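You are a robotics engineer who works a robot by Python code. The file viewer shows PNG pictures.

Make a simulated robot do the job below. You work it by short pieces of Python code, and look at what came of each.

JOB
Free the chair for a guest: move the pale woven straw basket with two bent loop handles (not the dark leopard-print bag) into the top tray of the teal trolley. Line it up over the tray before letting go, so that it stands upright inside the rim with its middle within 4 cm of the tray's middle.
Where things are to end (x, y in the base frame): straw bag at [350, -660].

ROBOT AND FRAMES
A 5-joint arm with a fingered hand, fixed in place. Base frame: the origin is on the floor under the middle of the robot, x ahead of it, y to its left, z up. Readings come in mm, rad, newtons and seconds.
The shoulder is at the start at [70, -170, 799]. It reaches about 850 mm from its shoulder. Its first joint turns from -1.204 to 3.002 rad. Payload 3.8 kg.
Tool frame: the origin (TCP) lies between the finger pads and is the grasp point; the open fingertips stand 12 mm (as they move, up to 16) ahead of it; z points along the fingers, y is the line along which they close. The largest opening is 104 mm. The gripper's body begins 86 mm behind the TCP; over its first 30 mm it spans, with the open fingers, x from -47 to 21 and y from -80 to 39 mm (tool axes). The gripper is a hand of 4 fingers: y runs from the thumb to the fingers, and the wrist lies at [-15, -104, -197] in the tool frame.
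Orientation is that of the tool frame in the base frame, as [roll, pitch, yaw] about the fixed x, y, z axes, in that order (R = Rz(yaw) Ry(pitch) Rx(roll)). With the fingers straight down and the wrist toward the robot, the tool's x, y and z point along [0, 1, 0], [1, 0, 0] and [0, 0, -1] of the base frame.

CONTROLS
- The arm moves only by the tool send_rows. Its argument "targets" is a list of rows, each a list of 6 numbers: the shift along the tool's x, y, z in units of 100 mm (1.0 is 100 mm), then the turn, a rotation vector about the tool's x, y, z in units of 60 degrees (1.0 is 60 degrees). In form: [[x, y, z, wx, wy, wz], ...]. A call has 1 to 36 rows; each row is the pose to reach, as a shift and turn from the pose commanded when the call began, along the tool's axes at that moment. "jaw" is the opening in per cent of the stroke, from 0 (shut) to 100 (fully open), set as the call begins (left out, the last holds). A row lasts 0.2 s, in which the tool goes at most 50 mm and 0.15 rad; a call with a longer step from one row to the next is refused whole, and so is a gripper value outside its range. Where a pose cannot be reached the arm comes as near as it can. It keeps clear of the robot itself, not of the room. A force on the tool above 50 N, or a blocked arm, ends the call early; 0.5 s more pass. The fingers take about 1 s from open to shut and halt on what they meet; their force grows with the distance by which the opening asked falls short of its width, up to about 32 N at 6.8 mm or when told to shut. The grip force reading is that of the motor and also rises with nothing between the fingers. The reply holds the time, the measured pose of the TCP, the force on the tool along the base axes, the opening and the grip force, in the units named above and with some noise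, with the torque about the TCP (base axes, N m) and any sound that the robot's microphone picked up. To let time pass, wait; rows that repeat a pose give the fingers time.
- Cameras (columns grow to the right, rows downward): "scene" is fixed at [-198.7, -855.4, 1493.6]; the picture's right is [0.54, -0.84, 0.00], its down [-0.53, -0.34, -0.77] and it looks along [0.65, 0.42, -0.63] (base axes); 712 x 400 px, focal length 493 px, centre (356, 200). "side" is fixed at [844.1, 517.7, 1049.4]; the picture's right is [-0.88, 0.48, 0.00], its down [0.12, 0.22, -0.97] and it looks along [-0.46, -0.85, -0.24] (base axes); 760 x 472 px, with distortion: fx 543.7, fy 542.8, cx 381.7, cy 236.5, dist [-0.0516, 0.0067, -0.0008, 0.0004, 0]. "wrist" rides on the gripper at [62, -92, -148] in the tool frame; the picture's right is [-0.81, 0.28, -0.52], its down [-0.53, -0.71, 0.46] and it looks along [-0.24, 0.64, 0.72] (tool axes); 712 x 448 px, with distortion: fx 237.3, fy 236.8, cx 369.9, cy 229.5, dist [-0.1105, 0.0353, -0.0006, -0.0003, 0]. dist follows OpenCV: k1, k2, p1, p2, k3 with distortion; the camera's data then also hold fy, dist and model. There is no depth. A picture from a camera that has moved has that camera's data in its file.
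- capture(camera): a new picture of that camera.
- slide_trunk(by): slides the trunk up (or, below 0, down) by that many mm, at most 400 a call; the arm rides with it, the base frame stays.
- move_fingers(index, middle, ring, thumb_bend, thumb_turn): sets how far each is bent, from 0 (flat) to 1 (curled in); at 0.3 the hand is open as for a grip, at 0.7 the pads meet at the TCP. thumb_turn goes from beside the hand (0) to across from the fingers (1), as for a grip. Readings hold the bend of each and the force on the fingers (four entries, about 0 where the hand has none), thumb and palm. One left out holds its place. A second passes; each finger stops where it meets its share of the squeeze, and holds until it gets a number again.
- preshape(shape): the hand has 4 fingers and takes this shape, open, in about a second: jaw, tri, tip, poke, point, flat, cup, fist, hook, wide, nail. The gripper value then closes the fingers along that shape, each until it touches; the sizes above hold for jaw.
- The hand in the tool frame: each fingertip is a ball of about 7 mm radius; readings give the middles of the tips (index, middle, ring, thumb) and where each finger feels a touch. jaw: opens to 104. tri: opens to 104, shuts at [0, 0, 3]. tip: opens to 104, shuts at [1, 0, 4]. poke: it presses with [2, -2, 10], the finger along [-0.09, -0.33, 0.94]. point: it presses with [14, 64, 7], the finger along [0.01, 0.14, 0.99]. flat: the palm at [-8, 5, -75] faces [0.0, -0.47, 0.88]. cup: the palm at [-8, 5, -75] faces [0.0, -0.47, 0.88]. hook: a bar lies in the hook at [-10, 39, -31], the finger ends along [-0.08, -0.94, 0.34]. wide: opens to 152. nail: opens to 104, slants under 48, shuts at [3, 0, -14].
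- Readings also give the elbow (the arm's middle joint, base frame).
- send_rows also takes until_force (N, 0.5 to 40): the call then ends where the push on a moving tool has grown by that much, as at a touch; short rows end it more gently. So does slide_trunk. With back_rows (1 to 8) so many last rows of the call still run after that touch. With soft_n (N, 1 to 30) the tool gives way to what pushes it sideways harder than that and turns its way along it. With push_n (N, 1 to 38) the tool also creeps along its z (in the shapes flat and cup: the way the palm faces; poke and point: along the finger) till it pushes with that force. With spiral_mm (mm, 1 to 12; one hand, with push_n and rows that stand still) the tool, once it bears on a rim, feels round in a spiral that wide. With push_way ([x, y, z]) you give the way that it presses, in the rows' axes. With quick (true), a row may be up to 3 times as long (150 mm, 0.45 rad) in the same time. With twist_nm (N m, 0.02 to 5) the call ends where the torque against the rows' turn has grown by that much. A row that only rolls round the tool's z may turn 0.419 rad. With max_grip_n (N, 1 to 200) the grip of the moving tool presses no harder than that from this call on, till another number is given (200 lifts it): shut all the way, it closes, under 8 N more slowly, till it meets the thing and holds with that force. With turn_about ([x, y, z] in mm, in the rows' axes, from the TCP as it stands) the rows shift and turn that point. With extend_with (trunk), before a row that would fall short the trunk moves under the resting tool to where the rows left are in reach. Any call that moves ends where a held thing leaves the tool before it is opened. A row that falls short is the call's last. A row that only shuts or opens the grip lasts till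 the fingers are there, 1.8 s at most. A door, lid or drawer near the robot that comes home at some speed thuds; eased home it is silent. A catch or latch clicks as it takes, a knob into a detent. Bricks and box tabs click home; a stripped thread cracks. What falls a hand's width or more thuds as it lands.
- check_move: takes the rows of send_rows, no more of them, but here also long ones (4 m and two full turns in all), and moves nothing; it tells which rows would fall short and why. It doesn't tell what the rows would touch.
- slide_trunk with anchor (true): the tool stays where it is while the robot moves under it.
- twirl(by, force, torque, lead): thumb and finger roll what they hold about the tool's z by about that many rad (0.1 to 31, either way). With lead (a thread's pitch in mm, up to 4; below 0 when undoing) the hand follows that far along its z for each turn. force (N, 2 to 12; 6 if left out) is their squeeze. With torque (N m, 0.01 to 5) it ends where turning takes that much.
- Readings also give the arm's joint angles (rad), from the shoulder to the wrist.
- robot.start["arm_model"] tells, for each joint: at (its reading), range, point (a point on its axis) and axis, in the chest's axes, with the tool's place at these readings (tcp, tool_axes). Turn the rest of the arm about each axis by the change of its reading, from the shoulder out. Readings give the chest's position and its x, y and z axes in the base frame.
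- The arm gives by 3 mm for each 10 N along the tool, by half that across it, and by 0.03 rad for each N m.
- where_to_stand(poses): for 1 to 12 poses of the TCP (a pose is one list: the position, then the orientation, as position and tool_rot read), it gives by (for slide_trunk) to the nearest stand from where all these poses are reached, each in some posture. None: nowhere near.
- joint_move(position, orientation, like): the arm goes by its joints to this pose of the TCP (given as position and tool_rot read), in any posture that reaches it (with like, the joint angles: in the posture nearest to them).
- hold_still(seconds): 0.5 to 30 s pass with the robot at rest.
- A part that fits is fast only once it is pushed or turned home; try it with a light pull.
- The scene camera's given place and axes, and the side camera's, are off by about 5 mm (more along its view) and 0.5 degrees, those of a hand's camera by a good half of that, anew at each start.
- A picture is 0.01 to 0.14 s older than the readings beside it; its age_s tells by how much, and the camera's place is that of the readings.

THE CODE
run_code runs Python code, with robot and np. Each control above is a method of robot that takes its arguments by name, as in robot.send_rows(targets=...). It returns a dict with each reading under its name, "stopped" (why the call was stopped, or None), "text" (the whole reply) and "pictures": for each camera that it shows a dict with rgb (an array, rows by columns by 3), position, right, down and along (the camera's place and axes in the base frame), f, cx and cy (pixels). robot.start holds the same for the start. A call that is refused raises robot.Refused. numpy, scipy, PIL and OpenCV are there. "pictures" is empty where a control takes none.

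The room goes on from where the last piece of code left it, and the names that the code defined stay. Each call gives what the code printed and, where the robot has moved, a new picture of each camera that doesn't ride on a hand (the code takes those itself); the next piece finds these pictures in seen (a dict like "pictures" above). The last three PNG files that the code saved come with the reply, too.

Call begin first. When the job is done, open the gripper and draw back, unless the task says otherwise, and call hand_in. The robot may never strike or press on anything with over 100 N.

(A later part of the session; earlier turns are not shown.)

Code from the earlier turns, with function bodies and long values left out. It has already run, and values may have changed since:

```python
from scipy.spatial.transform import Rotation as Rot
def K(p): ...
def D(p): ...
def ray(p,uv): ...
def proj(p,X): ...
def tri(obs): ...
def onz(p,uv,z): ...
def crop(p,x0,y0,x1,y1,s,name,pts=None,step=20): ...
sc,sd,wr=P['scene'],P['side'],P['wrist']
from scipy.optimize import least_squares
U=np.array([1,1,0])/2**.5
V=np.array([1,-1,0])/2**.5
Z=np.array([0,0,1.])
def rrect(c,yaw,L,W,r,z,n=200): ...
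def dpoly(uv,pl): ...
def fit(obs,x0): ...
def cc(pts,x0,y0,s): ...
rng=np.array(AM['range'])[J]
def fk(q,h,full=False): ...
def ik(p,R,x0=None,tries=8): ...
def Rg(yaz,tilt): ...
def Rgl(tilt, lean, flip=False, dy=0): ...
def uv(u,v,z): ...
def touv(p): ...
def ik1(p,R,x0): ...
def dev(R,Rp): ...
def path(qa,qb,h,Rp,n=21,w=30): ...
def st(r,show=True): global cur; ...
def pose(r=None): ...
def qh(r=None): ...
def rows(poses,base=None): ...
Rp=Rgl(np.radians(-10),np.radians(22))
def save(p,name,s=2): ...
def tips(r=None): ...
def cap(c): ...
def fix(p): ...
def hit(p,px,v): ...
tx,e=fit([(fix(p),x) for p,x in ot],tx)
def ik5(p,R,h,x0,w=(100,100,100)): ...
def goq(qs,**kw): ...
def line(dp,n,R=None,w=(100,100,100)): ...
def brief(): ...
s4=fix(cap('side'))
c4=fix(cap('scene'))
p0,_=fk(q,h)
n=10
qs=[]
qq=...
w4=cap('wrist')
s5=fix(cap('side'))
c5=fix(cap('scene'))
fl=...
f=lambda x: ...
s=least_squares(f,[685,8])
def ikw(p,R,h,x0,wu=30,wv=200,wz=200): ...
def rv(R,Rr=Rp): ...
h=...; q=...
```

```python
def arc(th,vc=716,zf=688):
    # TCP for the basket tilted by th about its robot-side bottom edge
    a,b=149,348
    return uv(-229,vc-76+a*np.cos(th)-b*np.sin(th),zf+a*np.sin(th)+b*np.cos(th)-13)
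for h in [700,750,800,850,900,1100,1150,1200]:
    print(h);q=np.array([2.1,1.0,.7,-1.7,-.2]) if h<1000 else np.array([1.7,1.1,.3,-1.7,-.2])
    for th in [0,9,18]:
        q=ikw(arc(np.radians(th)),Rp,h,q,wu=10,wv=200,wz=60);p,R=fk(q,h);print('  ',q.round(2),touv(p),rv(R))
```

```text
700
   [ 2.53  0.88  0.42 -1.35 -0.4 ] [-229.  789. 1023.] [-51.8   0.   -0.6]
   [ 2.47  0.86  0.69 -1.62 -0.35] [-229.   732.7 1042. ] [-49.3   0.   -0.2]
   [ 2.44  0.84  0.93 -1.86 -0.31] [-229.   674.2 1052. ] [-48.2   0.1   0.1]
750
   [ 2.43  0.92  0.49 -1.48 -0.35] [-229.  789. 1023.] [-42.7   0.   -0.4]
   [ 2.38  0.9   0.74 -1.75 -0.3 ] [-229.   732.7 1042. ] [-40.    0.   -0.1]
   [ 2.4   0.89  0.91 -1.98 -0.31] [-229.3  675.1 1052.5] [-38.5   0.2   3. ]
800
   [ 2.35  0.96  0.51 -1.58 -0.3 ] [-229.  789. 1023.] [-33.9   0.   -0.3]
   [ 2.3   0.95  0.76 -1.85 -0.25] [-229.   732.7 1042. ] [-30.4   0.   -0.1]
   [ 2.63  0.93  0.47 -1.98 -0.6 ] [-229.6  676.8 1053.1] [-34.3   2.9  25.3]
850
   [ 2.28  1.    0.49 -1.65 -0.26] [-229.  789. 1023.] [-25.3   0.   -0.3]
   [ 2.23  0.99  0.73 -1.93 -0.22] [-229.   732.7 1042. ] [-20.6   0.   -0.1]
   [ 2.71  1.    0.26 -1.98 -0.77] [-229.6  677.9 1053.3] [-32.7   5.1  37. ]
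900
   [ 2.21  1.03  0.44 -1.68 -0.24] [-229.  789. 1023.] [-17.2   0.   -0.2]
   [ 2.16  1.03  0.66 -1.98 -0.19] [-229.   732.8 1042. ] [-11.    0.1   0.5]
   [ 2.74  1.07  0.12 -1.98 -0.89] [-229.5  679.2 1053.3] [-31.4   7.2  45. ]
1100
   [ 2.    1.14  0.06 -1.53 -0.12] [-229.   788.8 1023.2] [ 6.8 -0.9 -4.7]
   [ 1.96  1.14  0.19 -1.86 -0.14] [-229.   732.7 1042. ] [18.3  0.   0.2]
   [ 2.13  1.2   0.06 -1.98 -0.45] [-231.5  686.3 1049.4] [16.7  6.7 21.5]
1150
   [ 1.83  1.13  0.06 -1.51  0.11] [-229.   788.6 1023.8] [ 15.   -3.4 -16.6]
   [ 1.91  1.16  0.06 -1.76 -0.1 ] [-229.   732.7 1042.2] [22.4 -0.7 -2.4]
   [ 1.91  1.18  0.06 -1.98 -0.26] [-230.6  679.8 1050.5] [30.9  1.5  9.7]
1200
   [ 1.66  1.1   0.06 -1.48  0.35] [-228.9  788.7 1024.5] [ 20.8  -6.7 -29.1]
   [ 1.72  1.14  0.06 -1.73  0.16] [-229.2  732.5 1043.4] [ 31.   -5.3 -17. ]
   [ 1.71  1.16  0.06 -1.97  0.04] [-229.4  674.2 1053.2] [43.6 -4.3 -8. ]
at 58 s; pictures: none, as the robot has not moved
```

```python
def basket_pts(tcp,th,yaw=0):
    # points relative to the held bar (u,v,z), body frame
    P_=[]
    for z in np.linspace(-348,-96,6):
        r=rrect([0,-73],0,276,158,27,z,60);P_.append(r)
    a=np.linspace(0,np.pi,15)
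    P_.append(np.c_[70*np.cos(a),np.full(15,-148),-96+98*np.sin(a)])
    P_=np.vstack(P_);c,s=np.cos(th),np.sin(th)
    v=P_[:,1]*c-P_[:,2]*s;z=P_[:,1]*s+P_[:,2]*c
    X=np.outer(P_[:,0]+9,U)+np.outer(v,V)+np.outer(z+13,Z)
    return X@Rot.from_rotvec([0,0,yaw]).as_matrix().T+tcp
def dseg(X,a,b):
    d=b-a;t=np.clip((X-a)@d/(d@d),0,1);return np.linalg.norm(a+t[:,None]*d-X,axis=1).min()
trayp=rrect(tx[:2],tx[2],tx[3]+20,tx[4],27,775,200)
def clear(q,h,th,yaw=0):
    p,R,js=fk(q,h,True);B=basket_pts(p,th,yaw)
    return dict(fore=round(dseg(B,js[2],js[3])),upper=round(dseg(B,js[1],js[2])),hand=round(dseg(B,js[3],p+R@[-10,-30,-90])),tray=round(min(dseg(trayp,js[1],js[2]),dseg(trayp,js[2],js[3]))))
q,h=qh();print('now',clear(q,h,np.radians(18)))
for h in [750,800,850,900,950,1100]:
    print(h);q=np.array([2.1,1.0,.7,-1.7,-.2]) if h<1000 else np.array([1.7,1.1,.3,-1.7,-.2])
    for th in [0,6,12,14,16,18]:
        q=ikw(arc(np.radians(th)),Rp,h,q,wu=10,wv=200,wz=200);p,R,js=fk(q,h,True);print('  ',th,q.round(2),touv(p),rv(R),clear(q,h,np.radians(th)))
```

```text
now {'fore': 196, 'upper': 200, 'hand': 166, 'tray': 330}
750
   0 [ 2.44  0.92  0.48 -1.48 -0.35] [-229.  789. 1023.] [-42.9   0.   -0. ] {'fore': 93, 'upper': 199, 'hand': 81, 'tray': 200}
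   6 [ 2.4   0.91  0.66 -1.66 -0.31] [-229.   751.8 1036.6] [-40.7   0.   -0. ] {'fore': 88, 'upper': 168, 'hand': 96, 'tray': 196}
   12 [ 2.37  0.9   0.82 -1.83 -0.29] [-229.   713.4 1046.3] [-39.3   0.   -0. ] {'fore': 77, 'upper': 139, 'hand': 110, 'tray': 193}
   14 [ 2.37  0.89  0.87 -1.88 -0.28] [-229.   700.4 1048.7] [-39.   0.  -0.] {'fore': 73, 'upper': 130, 'hand': 114, 'tray': 193}
   16 [ 2.36  0.89  0.92 -1.94 -0.27] [-229.   687.3 1050.6] [-38.7   0.   -0. ] {'fore': 69, 'upper': 121, 'hand': 118, 'tray': 192}
   18 [ 2.37  0.89  0.96 -1.98 -0.27] [-229.5  675.7 1052.9] [-38.6   0.2   0.3] {'fore': 65, 'upper': 114, 'hand': 121, 'tray': 193}
800
   0 [ 2.35  0.96  0.5  -1.58 -0.31] [-229.  789. 1023.] [-34.   0.  -0.] {'fore': 96, 'upper': 189, 'hand': 98, 'tray': 220}
   6 [ 2.32  0.95  0.67 -1.76 -0.27] [-229.   751.8 1036.6] [-31.4   0.   -0. ] {'fore': 87, 'upper': 159, 'hand': 114, 'tray': 216}
   12 [ 2.29  0.94  0.83 -1.94 -0.24] [-229.   713.4 1046.4] [-29.5   0.   -0. ] {'fore': 73, 'upper': 127, 'hand': 127, 'tray': 212}
   14 [ 2.3   0.94  0.85 -1.98 -0.25] [-229.5  702.2 1049.4] [-29.1   0.6   0.7] {'fore': 70, 'upper': 119, 'hand': 131, 'tray': 215}
   16 [ 2.41  0.94  0.74 -1.98 -0.28] [-231.3  695.2 1053.8] [-28.8   4.2   4.5] {'fore': 74, 'upper': 122, 'hand': 137, 'tray': 232}
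   18 [ 2.53  0.94  0.61 -1.98 -0.3 ] [-232.   685.5 1056.5] [-28.1   9.    9. ] {'fore': 80, 'upper': 125, 'hand': 143, 'tray': 250}
850
   0 [ 2.28  1.    0.49 -1.64 -0.27] [-229.  789. 1023.] [-25.4   0.   -0. ] {'fore': 100, 'upper': 186, 'hand': 115, 'tray': 245}
   6 [ 2.24  0.99  0.65 -1.84 -0.23] [-229.   751.8 1036.7] [-22.1   0.   -0. ] {'fore': 88, 'upper': 149, 'hand': 130, 'tray': 241}
   12 [ 2.29  0.99  0.71 -1.98 -0.23] [-230.2  717.6 1047.5] [-19.8   2.5   2.4] {'fore': 80, 'upper': 122, 'hand': 143, 'tray': 248}
   14 [ 2.39  0.99  0.6  -1.98 -0.26] [-231.2  709.2 1051. ] [-19.5   6.8   6.1] {'fore': 85, 'upper': 124, 'hand': 148, 'tray': 263}
   16 [ 2.5   1.    0.49 -1.98 -0.28] [-231.6  699.3 1053.7] [-19.3  11.3   9.9] {'fore': 91, 'upper': 125, 'hand': 153, 'tray': 276}
   18 [ 2.6   1.01  0.39 -1.98 -0.3 ] [-231.6  688.6 1055.9] [-19.4  15.6  13.4] {'fore': 97, 'upper': 127, 'hand': 151, 'tray': 287}
900
   0 [ 2.21  1.03  0.44 -1.68 -0.24] [-229.  789. 1023.] [-17.3   0.   -0. ] {'fore': 108, 'upper': 180, 'hand': 129, 'tray': 275}
   6 [ 2.17  1.03  0.6  -1.88 -0.2 ] [-229.   751.8 1036.7] [-12.9   0.   -0. ] {'fore': 95, 'upper': 140, 'hand': 144, 'tray': 270}
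   12 [ 2.31  1.04  0.52 -1.98 -0.23] [-230.7  721.  1047.4] [-10.7   6.6   5.2] {'fore': 95, 'upper': 125, 'hand': 157, 'tray': 288}
   14 [ 2.41  1.05  0.43 -1.98 -0.25] [-231.1  711.6 1050.2] [-10.8  11.1   8.6] {'fore': 101, 'upper': 127, 'hand': 157, 'tray': 299}
   16 [ 2.51  1.06  0.33 -1.98 -0.27] [-231.2  701.6 1052.6] [-11.   15.4  11.9] {'fore': 106, 'upper': 130, 'hand': 152, 'tray': 308}
   18 [ 2.6   1.08  0.25 -1.98 -0.28] [-230.9  691.2 1054.6] [-11.5  19.6  15.1] {'fore': 112, 'upper': 134, 'hand': 146, 'tray': 315}
950
   0 [ 2.16  1.07  0.36 -1.69 -0.22] [-229.  789. 1023.] [-10.  -0.  -0.] {'fore': 120, 'upper': 180, 'hand': 141, 'tray': 309}
   6 [ 2.11  1.06  0.51 -1.9  -0.18] [-229.   751.8 1036.7] [-4.3  0.  -0. ] {'fore': 106, 'upper': 140, 'hand': 156, 'tray': 303}
   12 [ 2.28  1.09  0.4  -1.98 -0.21] [-230.5  721.8 1046.4] [-2.1  8.4  5.8] {'fore': 112, 'upper': 132, 'hand': 161, 'tray': 322}
   14 [ 2.38  1.1   0.32 -1.98 -0.23] [-230.7  712.4 1048.8] [-2.3 12.9  8.8] {'fore': 118, 'upper': 136, 'hand': 155, 'tray': 331}
   16 [ 2.47  1.12  0.24 -1.98 -0.25] [-230.6  702.8 1050.8] [-2.7 17.3 11.8] {'fore': 123, 'upper': 140, 'hand': 149, 'tray': 337}
   18 [ 2.56  1.14  0.16 -1.98 -0.26] [-230.1  693.  1052.5] [-3.4 21.6 14.8] {'fore': 128, 'upper': 144, 'hand': 143, 'tray': 341}
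1100
   0 [ 2.    1.14  0.06 -1.53 -0.19] [-229.   788.5 1023.5] [ 5.5 -2.5 -1.3] {'fore': 176, 'upper': 226, 'hand': 161, 'tray': 422}
   6 [ 1.99  1.14  0.14 -1.74 -0.16] [-229.   751.8 1036.7] [13.5  0.   0. ] {'fore': 175, 'upper': 200, 'hand': 167, 'tray': 421}
   12 [ 1.92  1.15  0.24 -1.97 -0.11] [-229.   713.4 1046.4] [23.5  0.   0. ] {'fore': 167, 'upper': 174, 'hand': 163, 'tray': 413}
   14 [ 1.99  1.17  0.18 -1.98 -0.12] [-229.5  703.5 1047.4] [24.4  4.1  1.8] {'fore': 173, 'upper': 180, 'hand': 158, 'tray': 419}
   16 [ 2.07  1.19  0.11 -1.98 -0.14] [-229.6  694.  1047.8] [24.7  8.7  3.8] {'fore': 181, 'upper': 188, 'hand': 153, 'tray': 424}
   18 [ 2.12  1.22  0.06 -1.98 -0.16] [-231.   687.5 1047.7] [24.4 11.5  5.6] {'fore': 187, 'upper': 194, 'hand': 149, 'tray': 426}
at 58 s; pictures: none, as the robot has not moved
```

```python
st(robot.slide_trunk(by=215));st(robot.hold_still(seconds=1));brief()
qa,h=qh()
qb=ikw(uv(-229,690,1052),Rp,775,np.array([2.33,.92,.9,-1.95,-.26]),wu=5,wv=200,wz=200);print(qb,touv(fk(qb,775)[0]),rv(fk(qb,775)[1]))
def tiltvec(R):
    g=R.T@np.array([0,0,-1.]);return g
ga=tiltvec(fk(qa,h)[1]);gb=tiltvec(fk(qb,h)[1]);print(ga,gb)
N=25;Q=np.array([qa+(qb-qa)*s for s in np.linspace(0,1,N)])
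def f(x):
    Qx=np.vstack([qa,x.reshape(-1,5),qb]);r=[]
    for i in range(1,N-1):
        p,R=fk(Qx[i],h);s=i/(N-1);g=tiltvec(R);gt=ga+(gb-ga)*min(1,s*1.6)
        r+=[10*(g[0]-gt[0]),3*(g[1]-gt[1]),max(0,p@V-735)/25,max(0,p@U-345)/30]
    return np.r_[r,40*np.diff(Qx,2,axis=0).ravel(),3*np.diff(Qx,axis=0).ravel()]
lo=np.tile(rng[:,0]+.04,N-2);hi=np.tile(rng[:,1]-.04,N-2)
s=least_squares(f,np.clip(Q[1:-1].ravel(),lo+1e-4,hi-1e-4),bounds=(lo,hi),max_nfev=30)
Q=np.vstack([qa,s.x.reshape(-1,5),qb])
def yawof(R):
    x=R@(Rp.T@U);return np.arctan2(x[1],x[0])-np.pi/4
for q in Q:
    p,R=fk(q,h);y=yawof(R);B=basket_pts(p,np.radians(18),y)
    print(q.round(2),touv(p),tiltvec(R).round(2),'yaw',round(np.degrees(y)),'zmin',round(B[:,2].min()),'vmax',round((B@V).max()),clear(q,h,np.radians(18),y))
```

```text
stop None | pos [641.2, -170.7, 1223.4] uvz [ 332.7  574.1 1223.4] rot [-2.921, -0.404, 0.732] F [-0.6, 0.1, -4.4] T [-0.01, -0.04, -0.01] w 0.0 g 15.3 
   q [ 0.73   0.068  1.695 -1.848  0.895] h 1453.1
stop None | pos [639.5, -171.2, 1223.8] uvz [ 331.1  573.3 1223.8] rot [-2.921, -0.404, 0.732] F [0.0, -0.4, -4.6] T [-0.04, -0.02, -0.02] w 0.0 g 14.7 
   q [ 0.73   0.068  1.695 -1.85   0.895] h 1453.1
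   mean [0.19, 0.0, -4.64] ff [4.5, 0.1, 1.7, 0.0, 3.7, 0.1] touch [[5.8, 3.8, -11.8], None, [-32.7, 11.4, -21.0], [-2.3, -6.8, -19.3]] bend [0.7, 0.72, 0.72, 0.71, 1.0]
[ 2.324  0.916  0.921 -1.977 -0.256] [-229.   690.1 1052. ] [-34.1   0.    0. ]
[-0.393  0.201  0.897] [-0.342 -0.408  0.846]
[ 0.73  0.07  1.7  -1.85  0.9 ] [ 331.6  572.2 1222.8] [-0.39  0.2   0.9 ] yaw 2 zmin 858 vmax 688 {'fore': 194, 'upper': 200, 'hand': 167, 'tray': 505}
[ 0.8   0.1   1.66 -1.86  0.86] [ 329.4  593.1 1252.1] [-0.39  0.16  0.91] yaw 2 zmin 887 vmax 710 {'fore': 186, 'upper': 193, 'hand': 167, 'tray': 515}
[ 0.87  0.12  1.63 -1.86  0.83] [ 325.3  612.9 1282.7] [-0.39  0.11  0.92] yaw 2 zmin 918 vmax 730 {'fore': 178, 'upper': 185, 'hand': 168, 'tray': 528}
[ 0.94  0.15  1.6  -1.87  0.79] [ 319.2  631.6 1314.5] [-0.38  0.07  0.92] yaw 2 zmin 950 vmax 749 {'fore': 170, 'upper': 177, 'hand': 167, 'tray': 543}
[ 1.02  0.18  1.56 -1.88  0.76] [ 311.   649.  1347.5] [-0.38  0.03  0.93] yaw 2 zmin 983 vmax 766 {'fore': 162, 'upper': 169, 'hand': 164, 'tray': 560}
[ 1.09  0.21  1.53 -1.88  0.72] [ 300.5  665.  1381.3] [-0.37 -0.02  0.93] yaw 2 zmin 1016 vmax 782 {'fore': 154, 'upper': 162, 'hand': 161, 'tray': 578}
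[ 1.16  0.24  1.5  -1.89  0.69] [ 287.5  679.6 1415.8] [-0.37 -0.06  0.93] yaw 2 zmin 1051 vmax 796 {'fore': 147, 'upper': 155, 'hand': 158, 'tray': 597}
[ 1.23  0.27  1.47 -1.89  0.65] [ 272.1  692.6 1450.6] [-0.37 -0.1   0.92] yaw 2 zmin 1086 vmax 809 {'fore': 139, 'upper': 149, 'hand': 154, 'tray': 617}
[ 1.3   0.31  1.44 -1.89  0.61] [ 254.   704.  1485.5] [-0.36 -0.14  0.92] yaw 1 zmin 1121 vmax 820 {'fore': 132, 'upper': 142, 'hand': 151, 'tray': 638}
[ 1.37  0.34  1.41 -1.9   0.56] [ 233.3  713.7 1520.1] [-0.36 -0.18  0.91] yaw 1 zmin 1155 vmax 828 {'fore': 124, 'upper': 137, 'hand': 148, 'tray': 658}
[ 1.45  0.37  1.38 -1.9   0.52] [ 210.1  721.6 1553.8] [-0.36 -0.22  0.91] yaw 0 zmin 1189 vmax 835 {'fore': 117, 'upper': 132, 'hand': 145, 'tray': 679}
[ 1.52  0.41  1.35 -1.9   0.47] [ 184.4  727.6 1586.2] [-0.36 -0.26  0.9 ] yaw 0 zmin 1221 vmax 841 {'fore': 110, 'upper': 129, 'hand': 142, 'tray': 700}
[ 1.59  0.45  1.32 -1.9   0.42] [ 156.5  731.8 1616.7] [-0.35 -0.29  0.89] yaw -1 zmin 1252 vmax 847 {'fore': 104, 'upper': 127, 'hand': 139, 'tray': 720}
[ 1.66  0.48  1.29 -1.9   0.37] [ 126.4  734.3 1644.9] [-0.35 -0.32  0.88] yaw -1 zmin 1280 vmax 851 {'fore': 98, 'upper': 127, 'hand': 137, 'tray': 737}
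[ 1.72  0.52  1.26 -1.91  0.32] [  94.7  735.3 1670.2] [-0.35 -0.35  0.87] yaw -2 zmin 1305 vmax 853 {'fore': 93, 'upper': 127, 'hand': 134, 'tray': 751}
[ 1.79  0.56  1.23 -1.91  0.27] [  61.5  734.7 1692.1] [-0.34 -0.37  0.86] yaw -3 zmin 1327 vmax 853 {'fore': 89, 'upper': 128, 'hand': 132, 'tray': 762}
[ 1.85  0.6   1.2  -1.91  0.22] [  27.5  732.9 1710.4] [-0.34 -0.39  0.86] yaw -3 zmin 1345 vmax 853 {'fore': 85, 'upper': 128, 'hand': 131, 'tray': 771}
[ 1.92  0.64  1.17 -1.92  0.16] [  -7.1  729.9 1724.8] [-0.34 -0.4   0.85] yaw -4 zmin 1360 vmax 850 {'fore': 82, 'upper': 129, 'hand': 129, 'tray': 777}
[ 1.98  0.68  1.13 -1.92  0.11] [ -41.7  726.  1735.5] [-0.34 -0.41  0.85] yaw -4 zmin 1371 vmax 847 {'fore': 79, 'upper': 129, 'hand': 129, 'tray': 781}
[ 2.04  0.72  1.1  -1.93  0.05] [ -75.8  721.3 1742.4] [-0.34 -0.41  0.85] yaw -4 zmin 1378 vmax 842 {'fore': 76, 'upper': 129, 'hand': 128, 'tray': 784}
[ 2.1   0.76  1.07 -1.94 -0.01] [-109.1  715.9 1745.9] [-0.34 -0.41  0.85] yaw -3 zmin 1381 vmax 836 {'fore': 74, 'upper': 128, 'hand': 128, 'tray': 786}
[ 2.16  0.8   1.03 -1.95 -0.07] [-141.3  710.  1746.1] [-0.34 -0.41  0.85] yaw -3 zmin 1381 vmax 829 {'fore': 73, 'upper': 128, 'hand': 128, 'tray': 787}
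[ 2.21  0.84  0.99 -1.96 -0.13] [-172.1  703.6 1743.4] [-0.34 -0.41  0.85] yaw -2 zmin 1378 vmax 821 {'fore': 71, 'upper': 126, 'hand': 128, 'tray': 788}
[ 2.27  0.88  0.96 -1.97 -0.19] [-201.4  697.  1737.9] [-0.34 -0.41  0.85] yaw -1 zmin 1373 vmax 813 {'fore': 70, 'upper': 125, 'hand': 128, 'tray': 788}
[ 2.32  0.92  0.92 -1.98 -0.26] [-229.   690.1 1730.1] [-0.34 -0.41  0.85] yaw 0 zmin 1365 vmax 803 {'fore': 70, 'upper': 118, 'hand': 128, 'tray': 788}
at 63 s; pictures: scene, side
```

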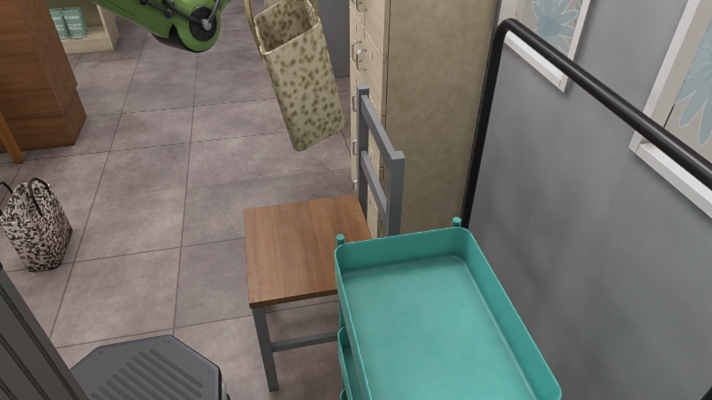

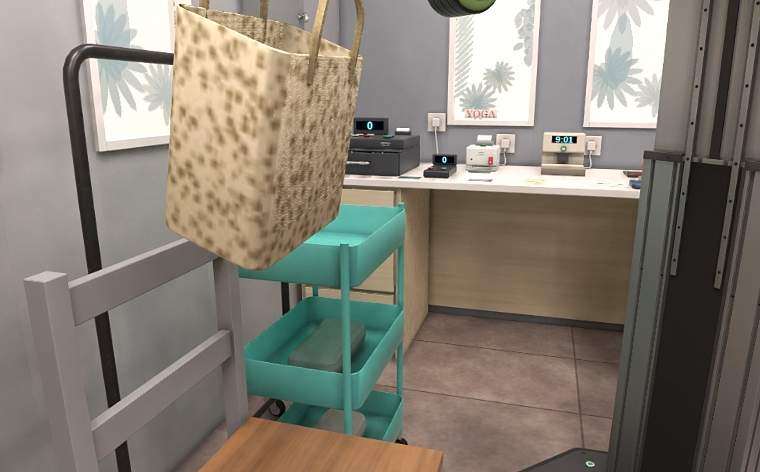

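```python
def seg(i0,i1,n):
    t=i0+(i1-i0)*(1-np.cos(np.linspace(0,np.pi,n+1)[1:]))/2
    return [np.array([np.interp(x,np.arange(N),Q[:,j]) for j in range(5)]) for x in t]
qs=seg(0,9,30)
q,h=qh();print(robot.check_move(targets=rows([fk(x,h) for x in qs],fk(q,h)))['text'])
goq(qs+qs[-1:]*2);brief()
if cur['stopped'] is None and np.abs(qh()[0]-Q[9]).max()<.08:
    st(robot.slide_trunk(by=-220));st(robot.hold_still(seconds=1));brief()
print(cur['fingertips'])
w4=cap('wrist');save(w4,'w.png')
```

```text
every row is in reach
fingertips at the last pose, as now bent (base frame): [[676.0, -339.0, 1519.0], [663.0, -348.0, 1515.0], [651.0, -359.0, 1510.0], [666.0, -338.0, 1517.0]]
stop None | pos [669.6, -341.9, 1520.5] uvz [ 231.7  715.2 1520.5] rot [2.947, -0.37, 0.87] F [-0.1, 0.1, -4.2] T [0.0, 0.0, 0.01] w 0.0 g 15.7 
   q [ 1.372  0.344  1.415 -1.901  0.564] h 1453.1
   mean [0.15, 0.12, -4.44] ff [4.2, 0.0, 0.7, 0.1, 0.5, 0.1] touch [[6.4, 3.0, -11.9], None, [-30.9, 9.4, -17.1], [-0.3, -7.1, -16.6]] bend [0.7, 0.72, 0.72, 0.71, 1.0]
stop None | pos [669.0, -341.5, 1301.6] uvz [ 231.6  714.5 1301.6] rot [2.945, -0.37, 0.871] F [0.6, 0.2, -4.5] T [0.0, -0.01, 0.04] w 0.0 g 15.2 
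   q [ 1.368  0.344  1.421 -1.901  0.564] h 1236.9
stop None | pos [668.3, -341.4, 1300.1] uvz [ 231.2  714.  1300.1] rot [2.945, -0.37, 0.871] F [-0.2, -0.9, -5.2] T [0.01, -0.05, 0.03] w 0.0 g 14.5 
   q [ 1.367  0.344  1.421 -1.901  0.564] h 1236.9
   mean [0.11, -0.06, -4.4] ff [4.0, 0.0, 0.5, 0.1, 0.7, 0.1] touch [[6.7, 2.5, -11.5], None, [-31.1, 9.9, -17.3], [0.1, -6.8, -17.2]] bend [0.71, 0.72, 0.72, 0.71, 1.0]
[[5.9, 2.1, 4.2], [-9.5, -1.8, 2.0], [-26.6, -1.4, -1.0], [-0.1, -5.0, 1.7]]
at 74 s; pictures: scene, side, w.png
```

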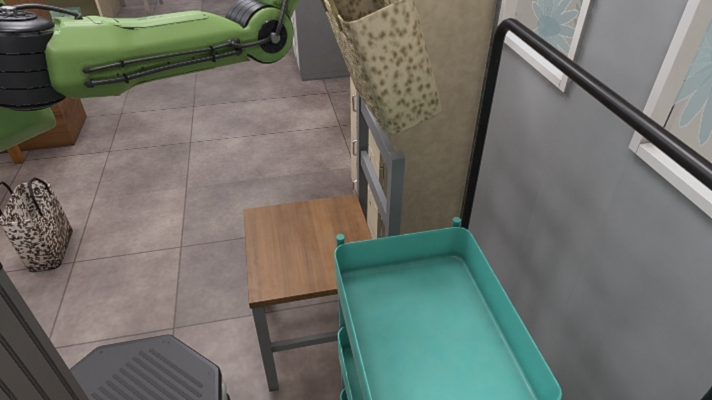

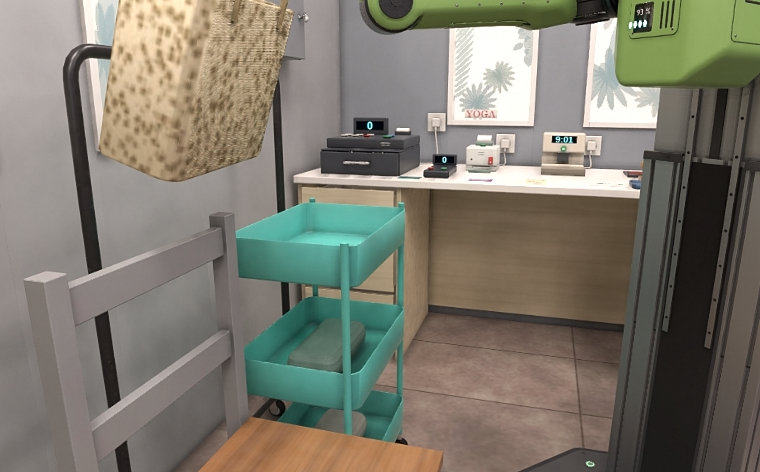

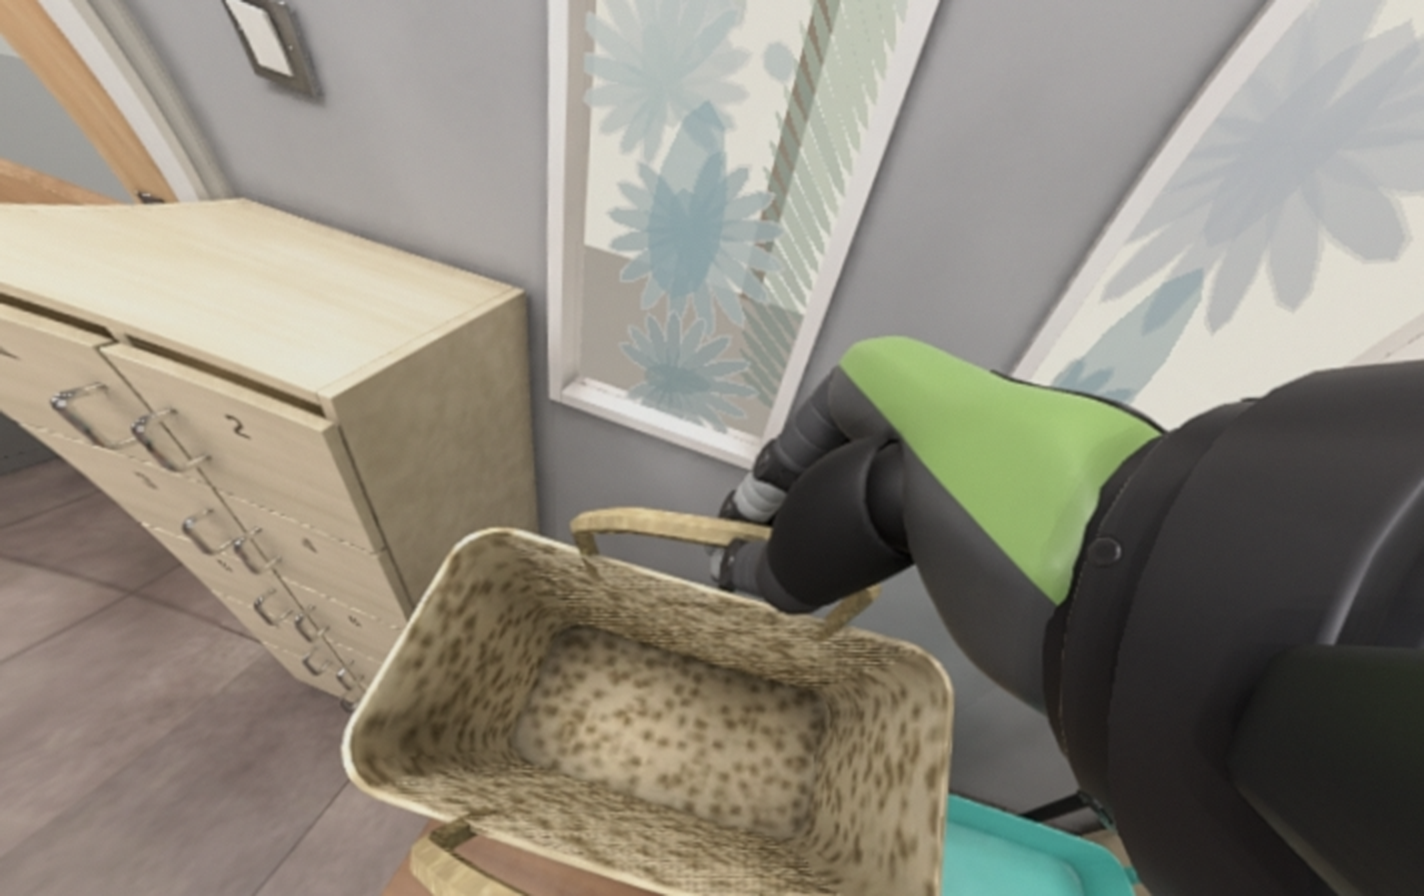

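```python
qs=seg(9,24,34)
q,h=qh();print(robot.check_move(targets=rows([fk(x,h) for x in qs],fk(q,h)))['text'])
goq(qs+qs[-1:]*2);brief()
st(robot.hold_still(seconds=1));brief()
if cur['stopped'] is None and np.abs(qh()[0]-Q[-1]).max()<.08 and cur['mean force'][2]<-3:
    st(robot.slide_trunk(by=-250));st(robot.hold_still(seconds=1.5));brief()
print(cur['fingertips'])
w4=cap('wrist');save(w4,'w.png')
```

```text
every row is in reach
fingertips at the last pose, as now bent (base frame): [[333.0, -647.0, 1511.0], [320.0, -656.0, 1505.0], [311.0, -670.0, 1501.0], [324.0, -647.0, 1507.0]]
stop None | pos [325.5, -651.3, 1511.6] uvz [-230.4  690.7 1511.6] rot [2.69, -0.352, 0.945] F [-0.6, -0.2, -4.6] T [-0.01, -0.06, 0.02] w 0.0 g 14.7 
   q [ 2.327  0.918  0.923 -1.977 -0.255] h 1235.1
   mean [-0.14, 0.15, -4.42] ff [6.2, 0.0, 0.7, 0.0, 0.5, 0.0] touch [[5.5, 1.3, -13.0], None, [-30.6, 8.0, -14.1], [0.6, -8.0, -16.3]] bend [0.7, 0.72, 0.72, 0.7, 1.0]
stop None | pos [325.4, -651.4, 1511.5] uvz [-230.5  690.7 1511.5] rot [2.69, -0.352, 0.945] F [0.2, 0.4, -4.7] T [0.0, -0.04, 0.01] w 0.0 g 14.9 
   q [ 2.327  0.918  0.923 -1.977 -0.255] h 1235.1
   mean [-0.02, -0.09, -4.26] ff [4.3, 0.0, 0.4, 0.0, 0.3, 0.0] touch [[6.0, 2.2, -12.1], None, [-30.8, 8.5, -15.7], None] bend [0.7, 0.72, 0.72, 0.7, 1.0]
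stop None | pos [324.5, -651.3, 1263.8] uvz [-231.1  690.  1263.8] rot [2.699, -0.351, 0.942] F [0.3, -0.8, -4.5] T [0.02, -0.06, -0.01] w 0.0 g 15.9 
   q [ 2.321  0.92   0.929 -1.984 -0.255] h 988.7
stop None | pos [325.2, -652.0, 1263.9] uvz [-231.1  691.  1263.9] rot [2.7, -0.351, 0.942] F [0.5, 0.4, -4.0] T [-0.03, -0.01, -0.01] w 0.0 g 15.6 
   q [ 2.32   0.92   0.927 -1.984 -0.255] h 988.7
   mean [-0.23, -0.25, -4.44] ff [3.6, 0.0, 0.2, 0.0, 0.2, 0.1] touch [[6.1, 2.7, -12.2], None, None, None] bend [0.7, 0.72, 0.72, 0.71, 1.0]
[[6.5, 1.9, 3.9], [-9.7, -1.4, 1.8], [-27.4, 0.2, -1.2], [-1.2, -4.6, 1.6]]
at 87 s; pictures: scene, side, w.png
```

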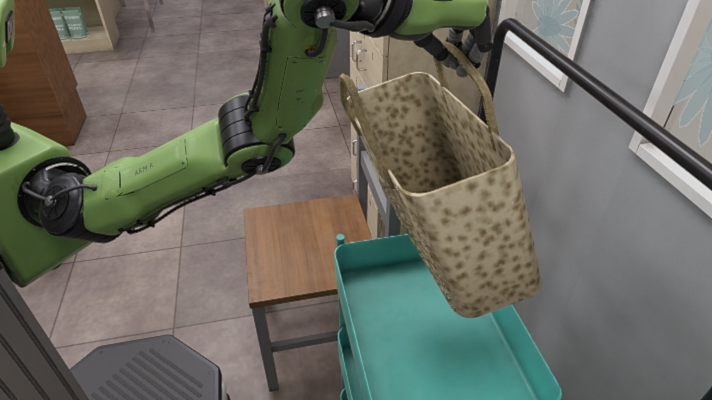

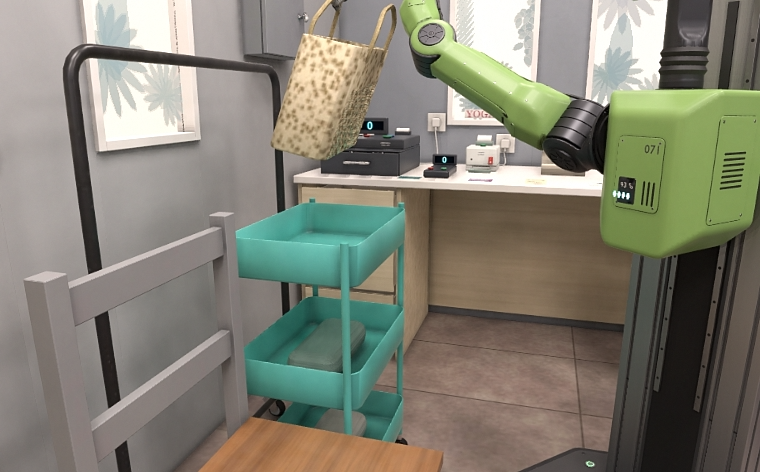

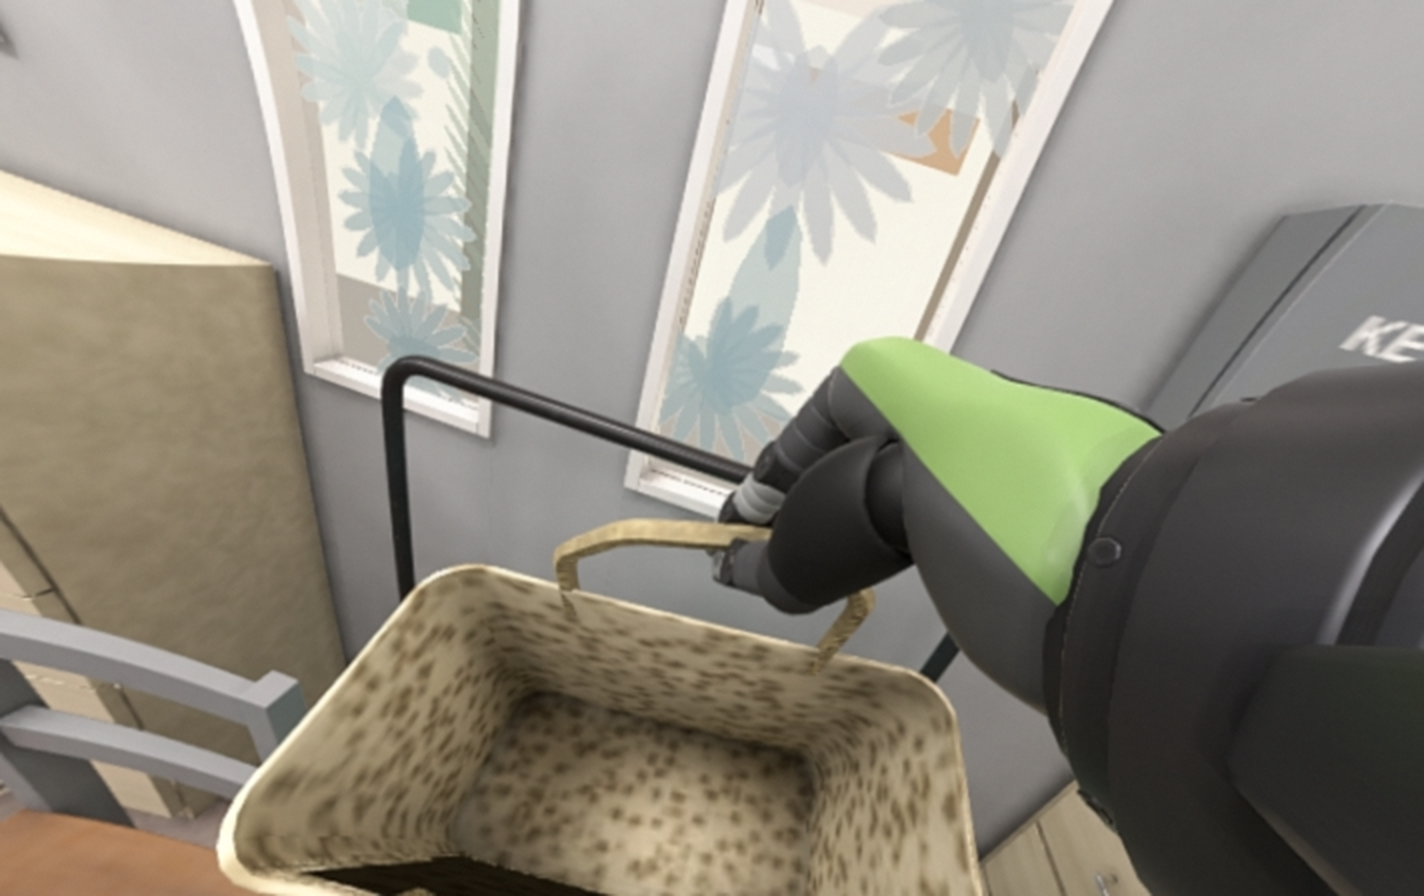

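```python
st(robot.slide_trunk(by=-95,until_force=6));st(robot.hold_still(seconds=2));brief()
s6=fix(cap('side'));c6=fix(cap('scene'));w6=cap('wrist')
crop(s6,230,10,430,260,4,'b.png');crop(c6,320,70,580,400,3,'c.png',pts=tips());crop(w6,90,230,520,448,3,'a.png')
```

```text
stop None | pos [324.7, -651.0, 1168.6] uvz [-230.7  689.9 1168.6] rot [2.694, -0.353, 0.946] F [0.4, -0.9, -4.3] T [-0.03, -0.02, 0.02] w 0.0 g 14.7 
   q [ 2.323  0.92   0.927 -1.983 -0.255] h 892.4
stop None | pos [324.9, -650.8, 1168.9] uvz [-230.4  689.9 1168.9] rot [2.694, -0.352, 0.945] F [-0.9, 0.4, -4.6] T [0.01, -0.03, 0.01] w 0.0 g 14.8 
   q [ 2.323  0.92   0.927 -1.983 -0.255] h 892.5
   mean [-0.13, 0.02, -4.45] ff [4.4, 0.0, 0.7, 0.0, 0.5, 0.0] touch [[6.7, 0.1, -12.5], None, [-31.8, 7.3, -14.3], [1.5, -8.7, -15.6]] bend [0.71, 0.72, 0.72, 0.7, 1.0]
at 96 s; pictures: scene, side, b.png, c.png, a.png
```

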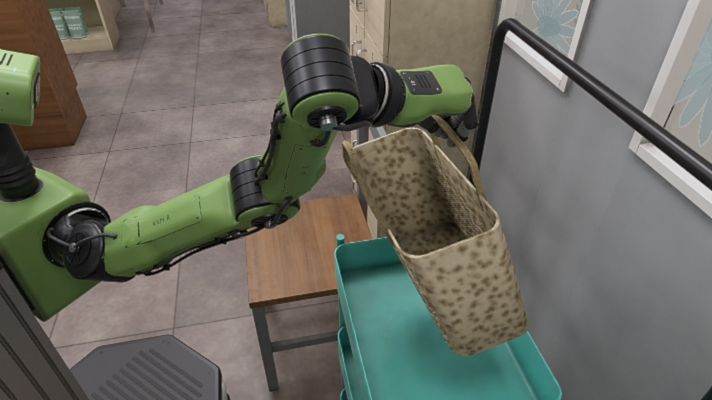

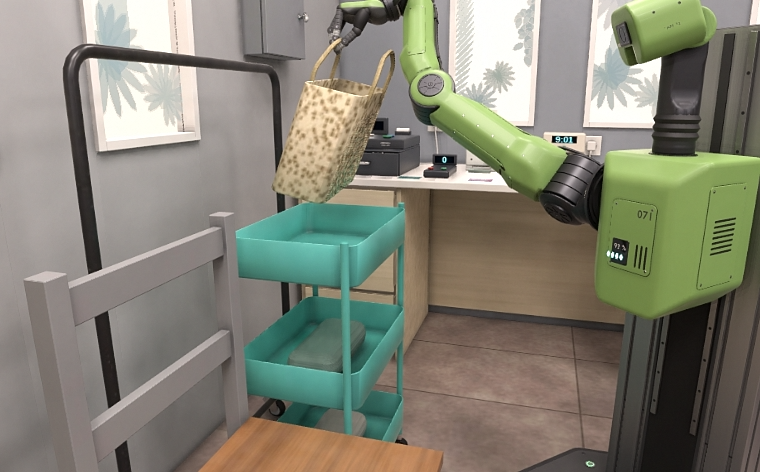

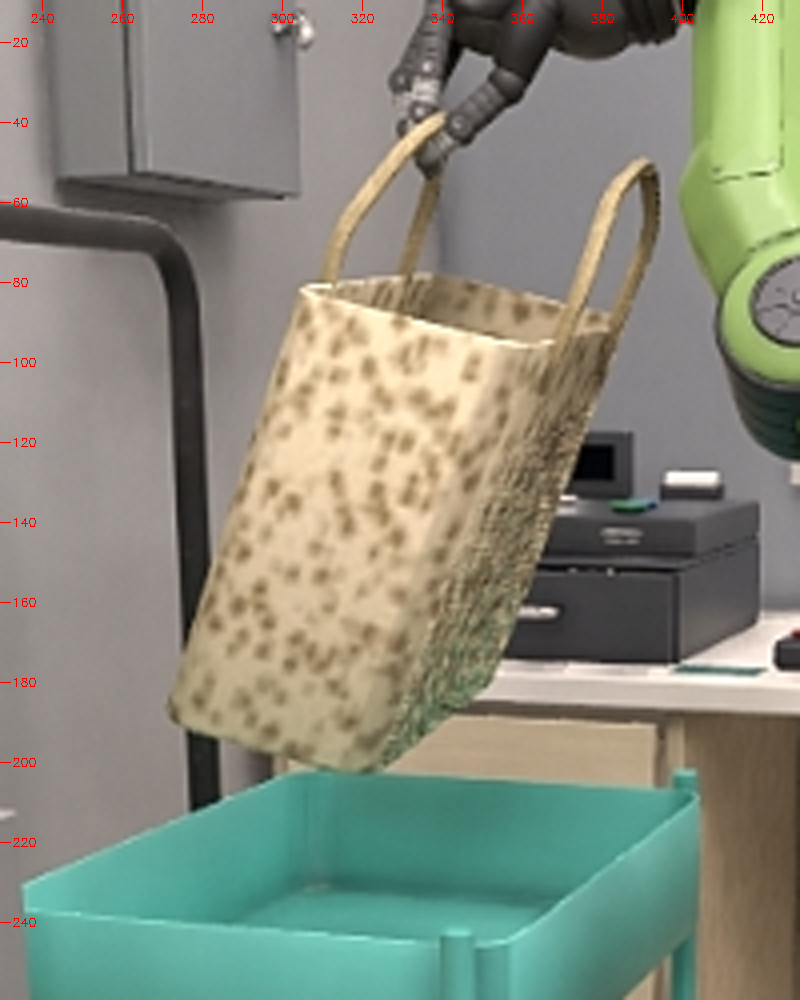

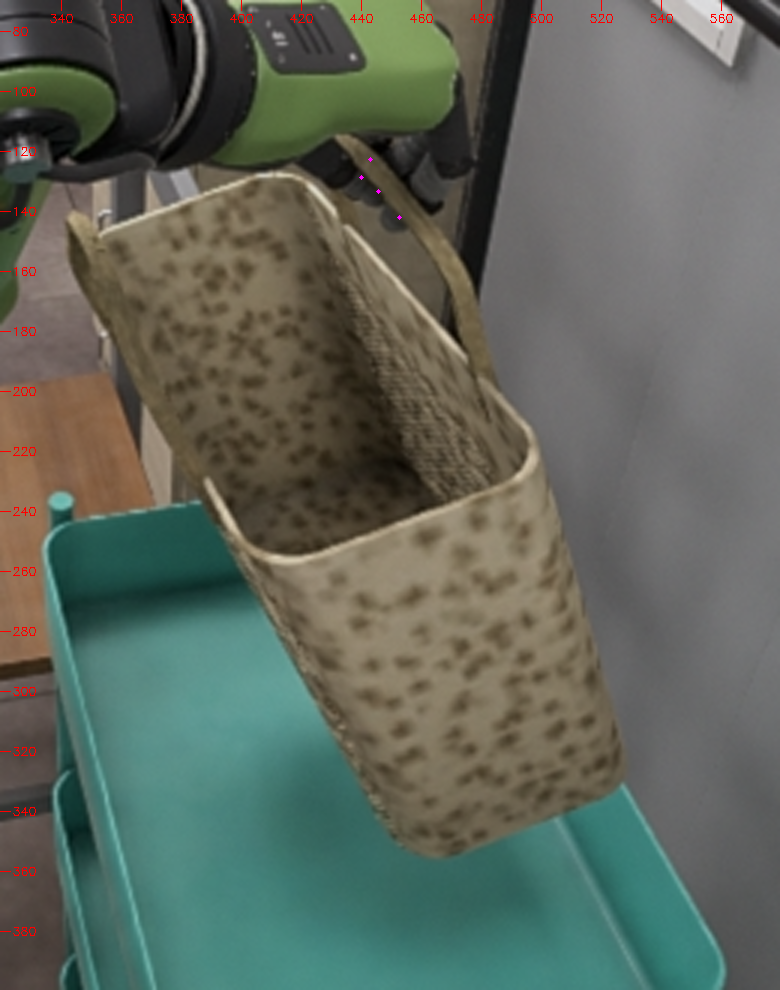

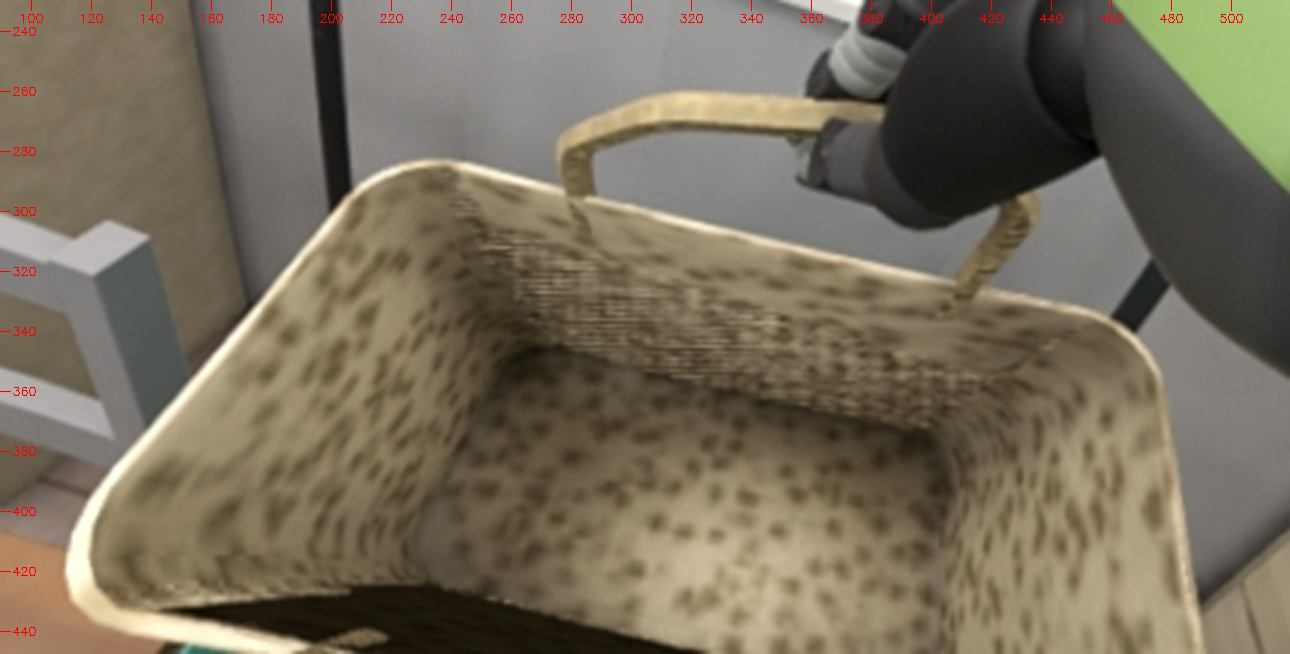

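```python
def body(x,z,L=276,W=158,r=27):
    # x: rim centre u,v,z, tilt about u, pitch about v, yaw ; body coords (along u, along v, up)
    b=rrect([0,0],0,L,W,r,z,400);X=np.outer(b[:,0],U)+np.outer(b[:,1],V)+np.outer(b[:,2],Z)
    R=Rot.from_rotvec(Z*x[5])*Rot.from_rotvec(V*x[4])*Rot.from_rotvec(-U*x[3])
    return R.apply(X)+uv(*x[:3])
rim=[(s6,cc([(303,291),(350,302),(420,321),(500,343),(545,344),(608,320),(540,295),(430,275),(370,279)],230,10,4)),
     (c6,cc([(110,233),(190,202),(270,175),(310,190),(350,232),(450,343),(510,412),(533,455),(510,484),(400,525),(290,561),(250,548),(212,490)],320,70,3)),
     (w6,cc([(82,570),(110,490),(230,345),(350,205),(430,165),(520,184),(750,238),(1000,295),(1110,322),(1157,390),(1180,530),(1195,640),(130,617),(250,642)],90,230,3))]
bot=[(s6,cc([(172,716),(200,735),(270,755),(350,771),(420,741),(480,697)],230,10,4)),(c6,cc([(410,850),(450,856),(520,831),(590,805),(622,780)],320,70,3))]
def f(x):
    return np.concatenate([dpoly(np.array(a),proj(p,body(x,0,W=x[6]))) for p,a in rim]+[dpoly(np.array(a),proj(p,body(x,-x[7],L=276-x[8],W=x[6]-x[8]))) for p,a in bot]+[[(x[7]-254)*.3,(x[8]-5)*.2]])
s=least_squares(f,[-220,655,1060,.31,0,0,158,254,5],x_scale=[1,1,1,.01,.01,.01,1,1,1]);x=s.x
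print(x[:3],np.degrees(x[3:6]),x[6:],np.abs(s.fun).mean())
B=body(x,-x[7],L=276-x[8],W=x[6]-x[8]);print('bottom centre',touv(B[:-1].mean(0)),'lowest',touv(B[B[:,2].argmin()]),'u',(B@U).min(),(B@U).max(),'v',(B@V).min(),(B@V).max())
crop(c6,320,70,580,400,3,'c.png',pts=np.vstack([body(x,0,W=x[6])[::6],B[::6],tips()]))
crop(s6,230,10,430,260,4,'b.png',pts=np.vstack([body(x,0,W=x[6])[::6],B[::6],tips()]))
xh=x.copy()
```

```text
[-224.827  655.262 1079.847] [20.71  -3.494  5.981] [120.305 243.261  -0.177] 2.163126313962037
bottom centre [-229.7  742.3  852.7] lowest [-122.5  674.7  824.6] u -370.8391697061795 -88.50266418695196 v 674.7154730352662 809.7968753148169
at 96 s; pictures: c.png, b.png
```

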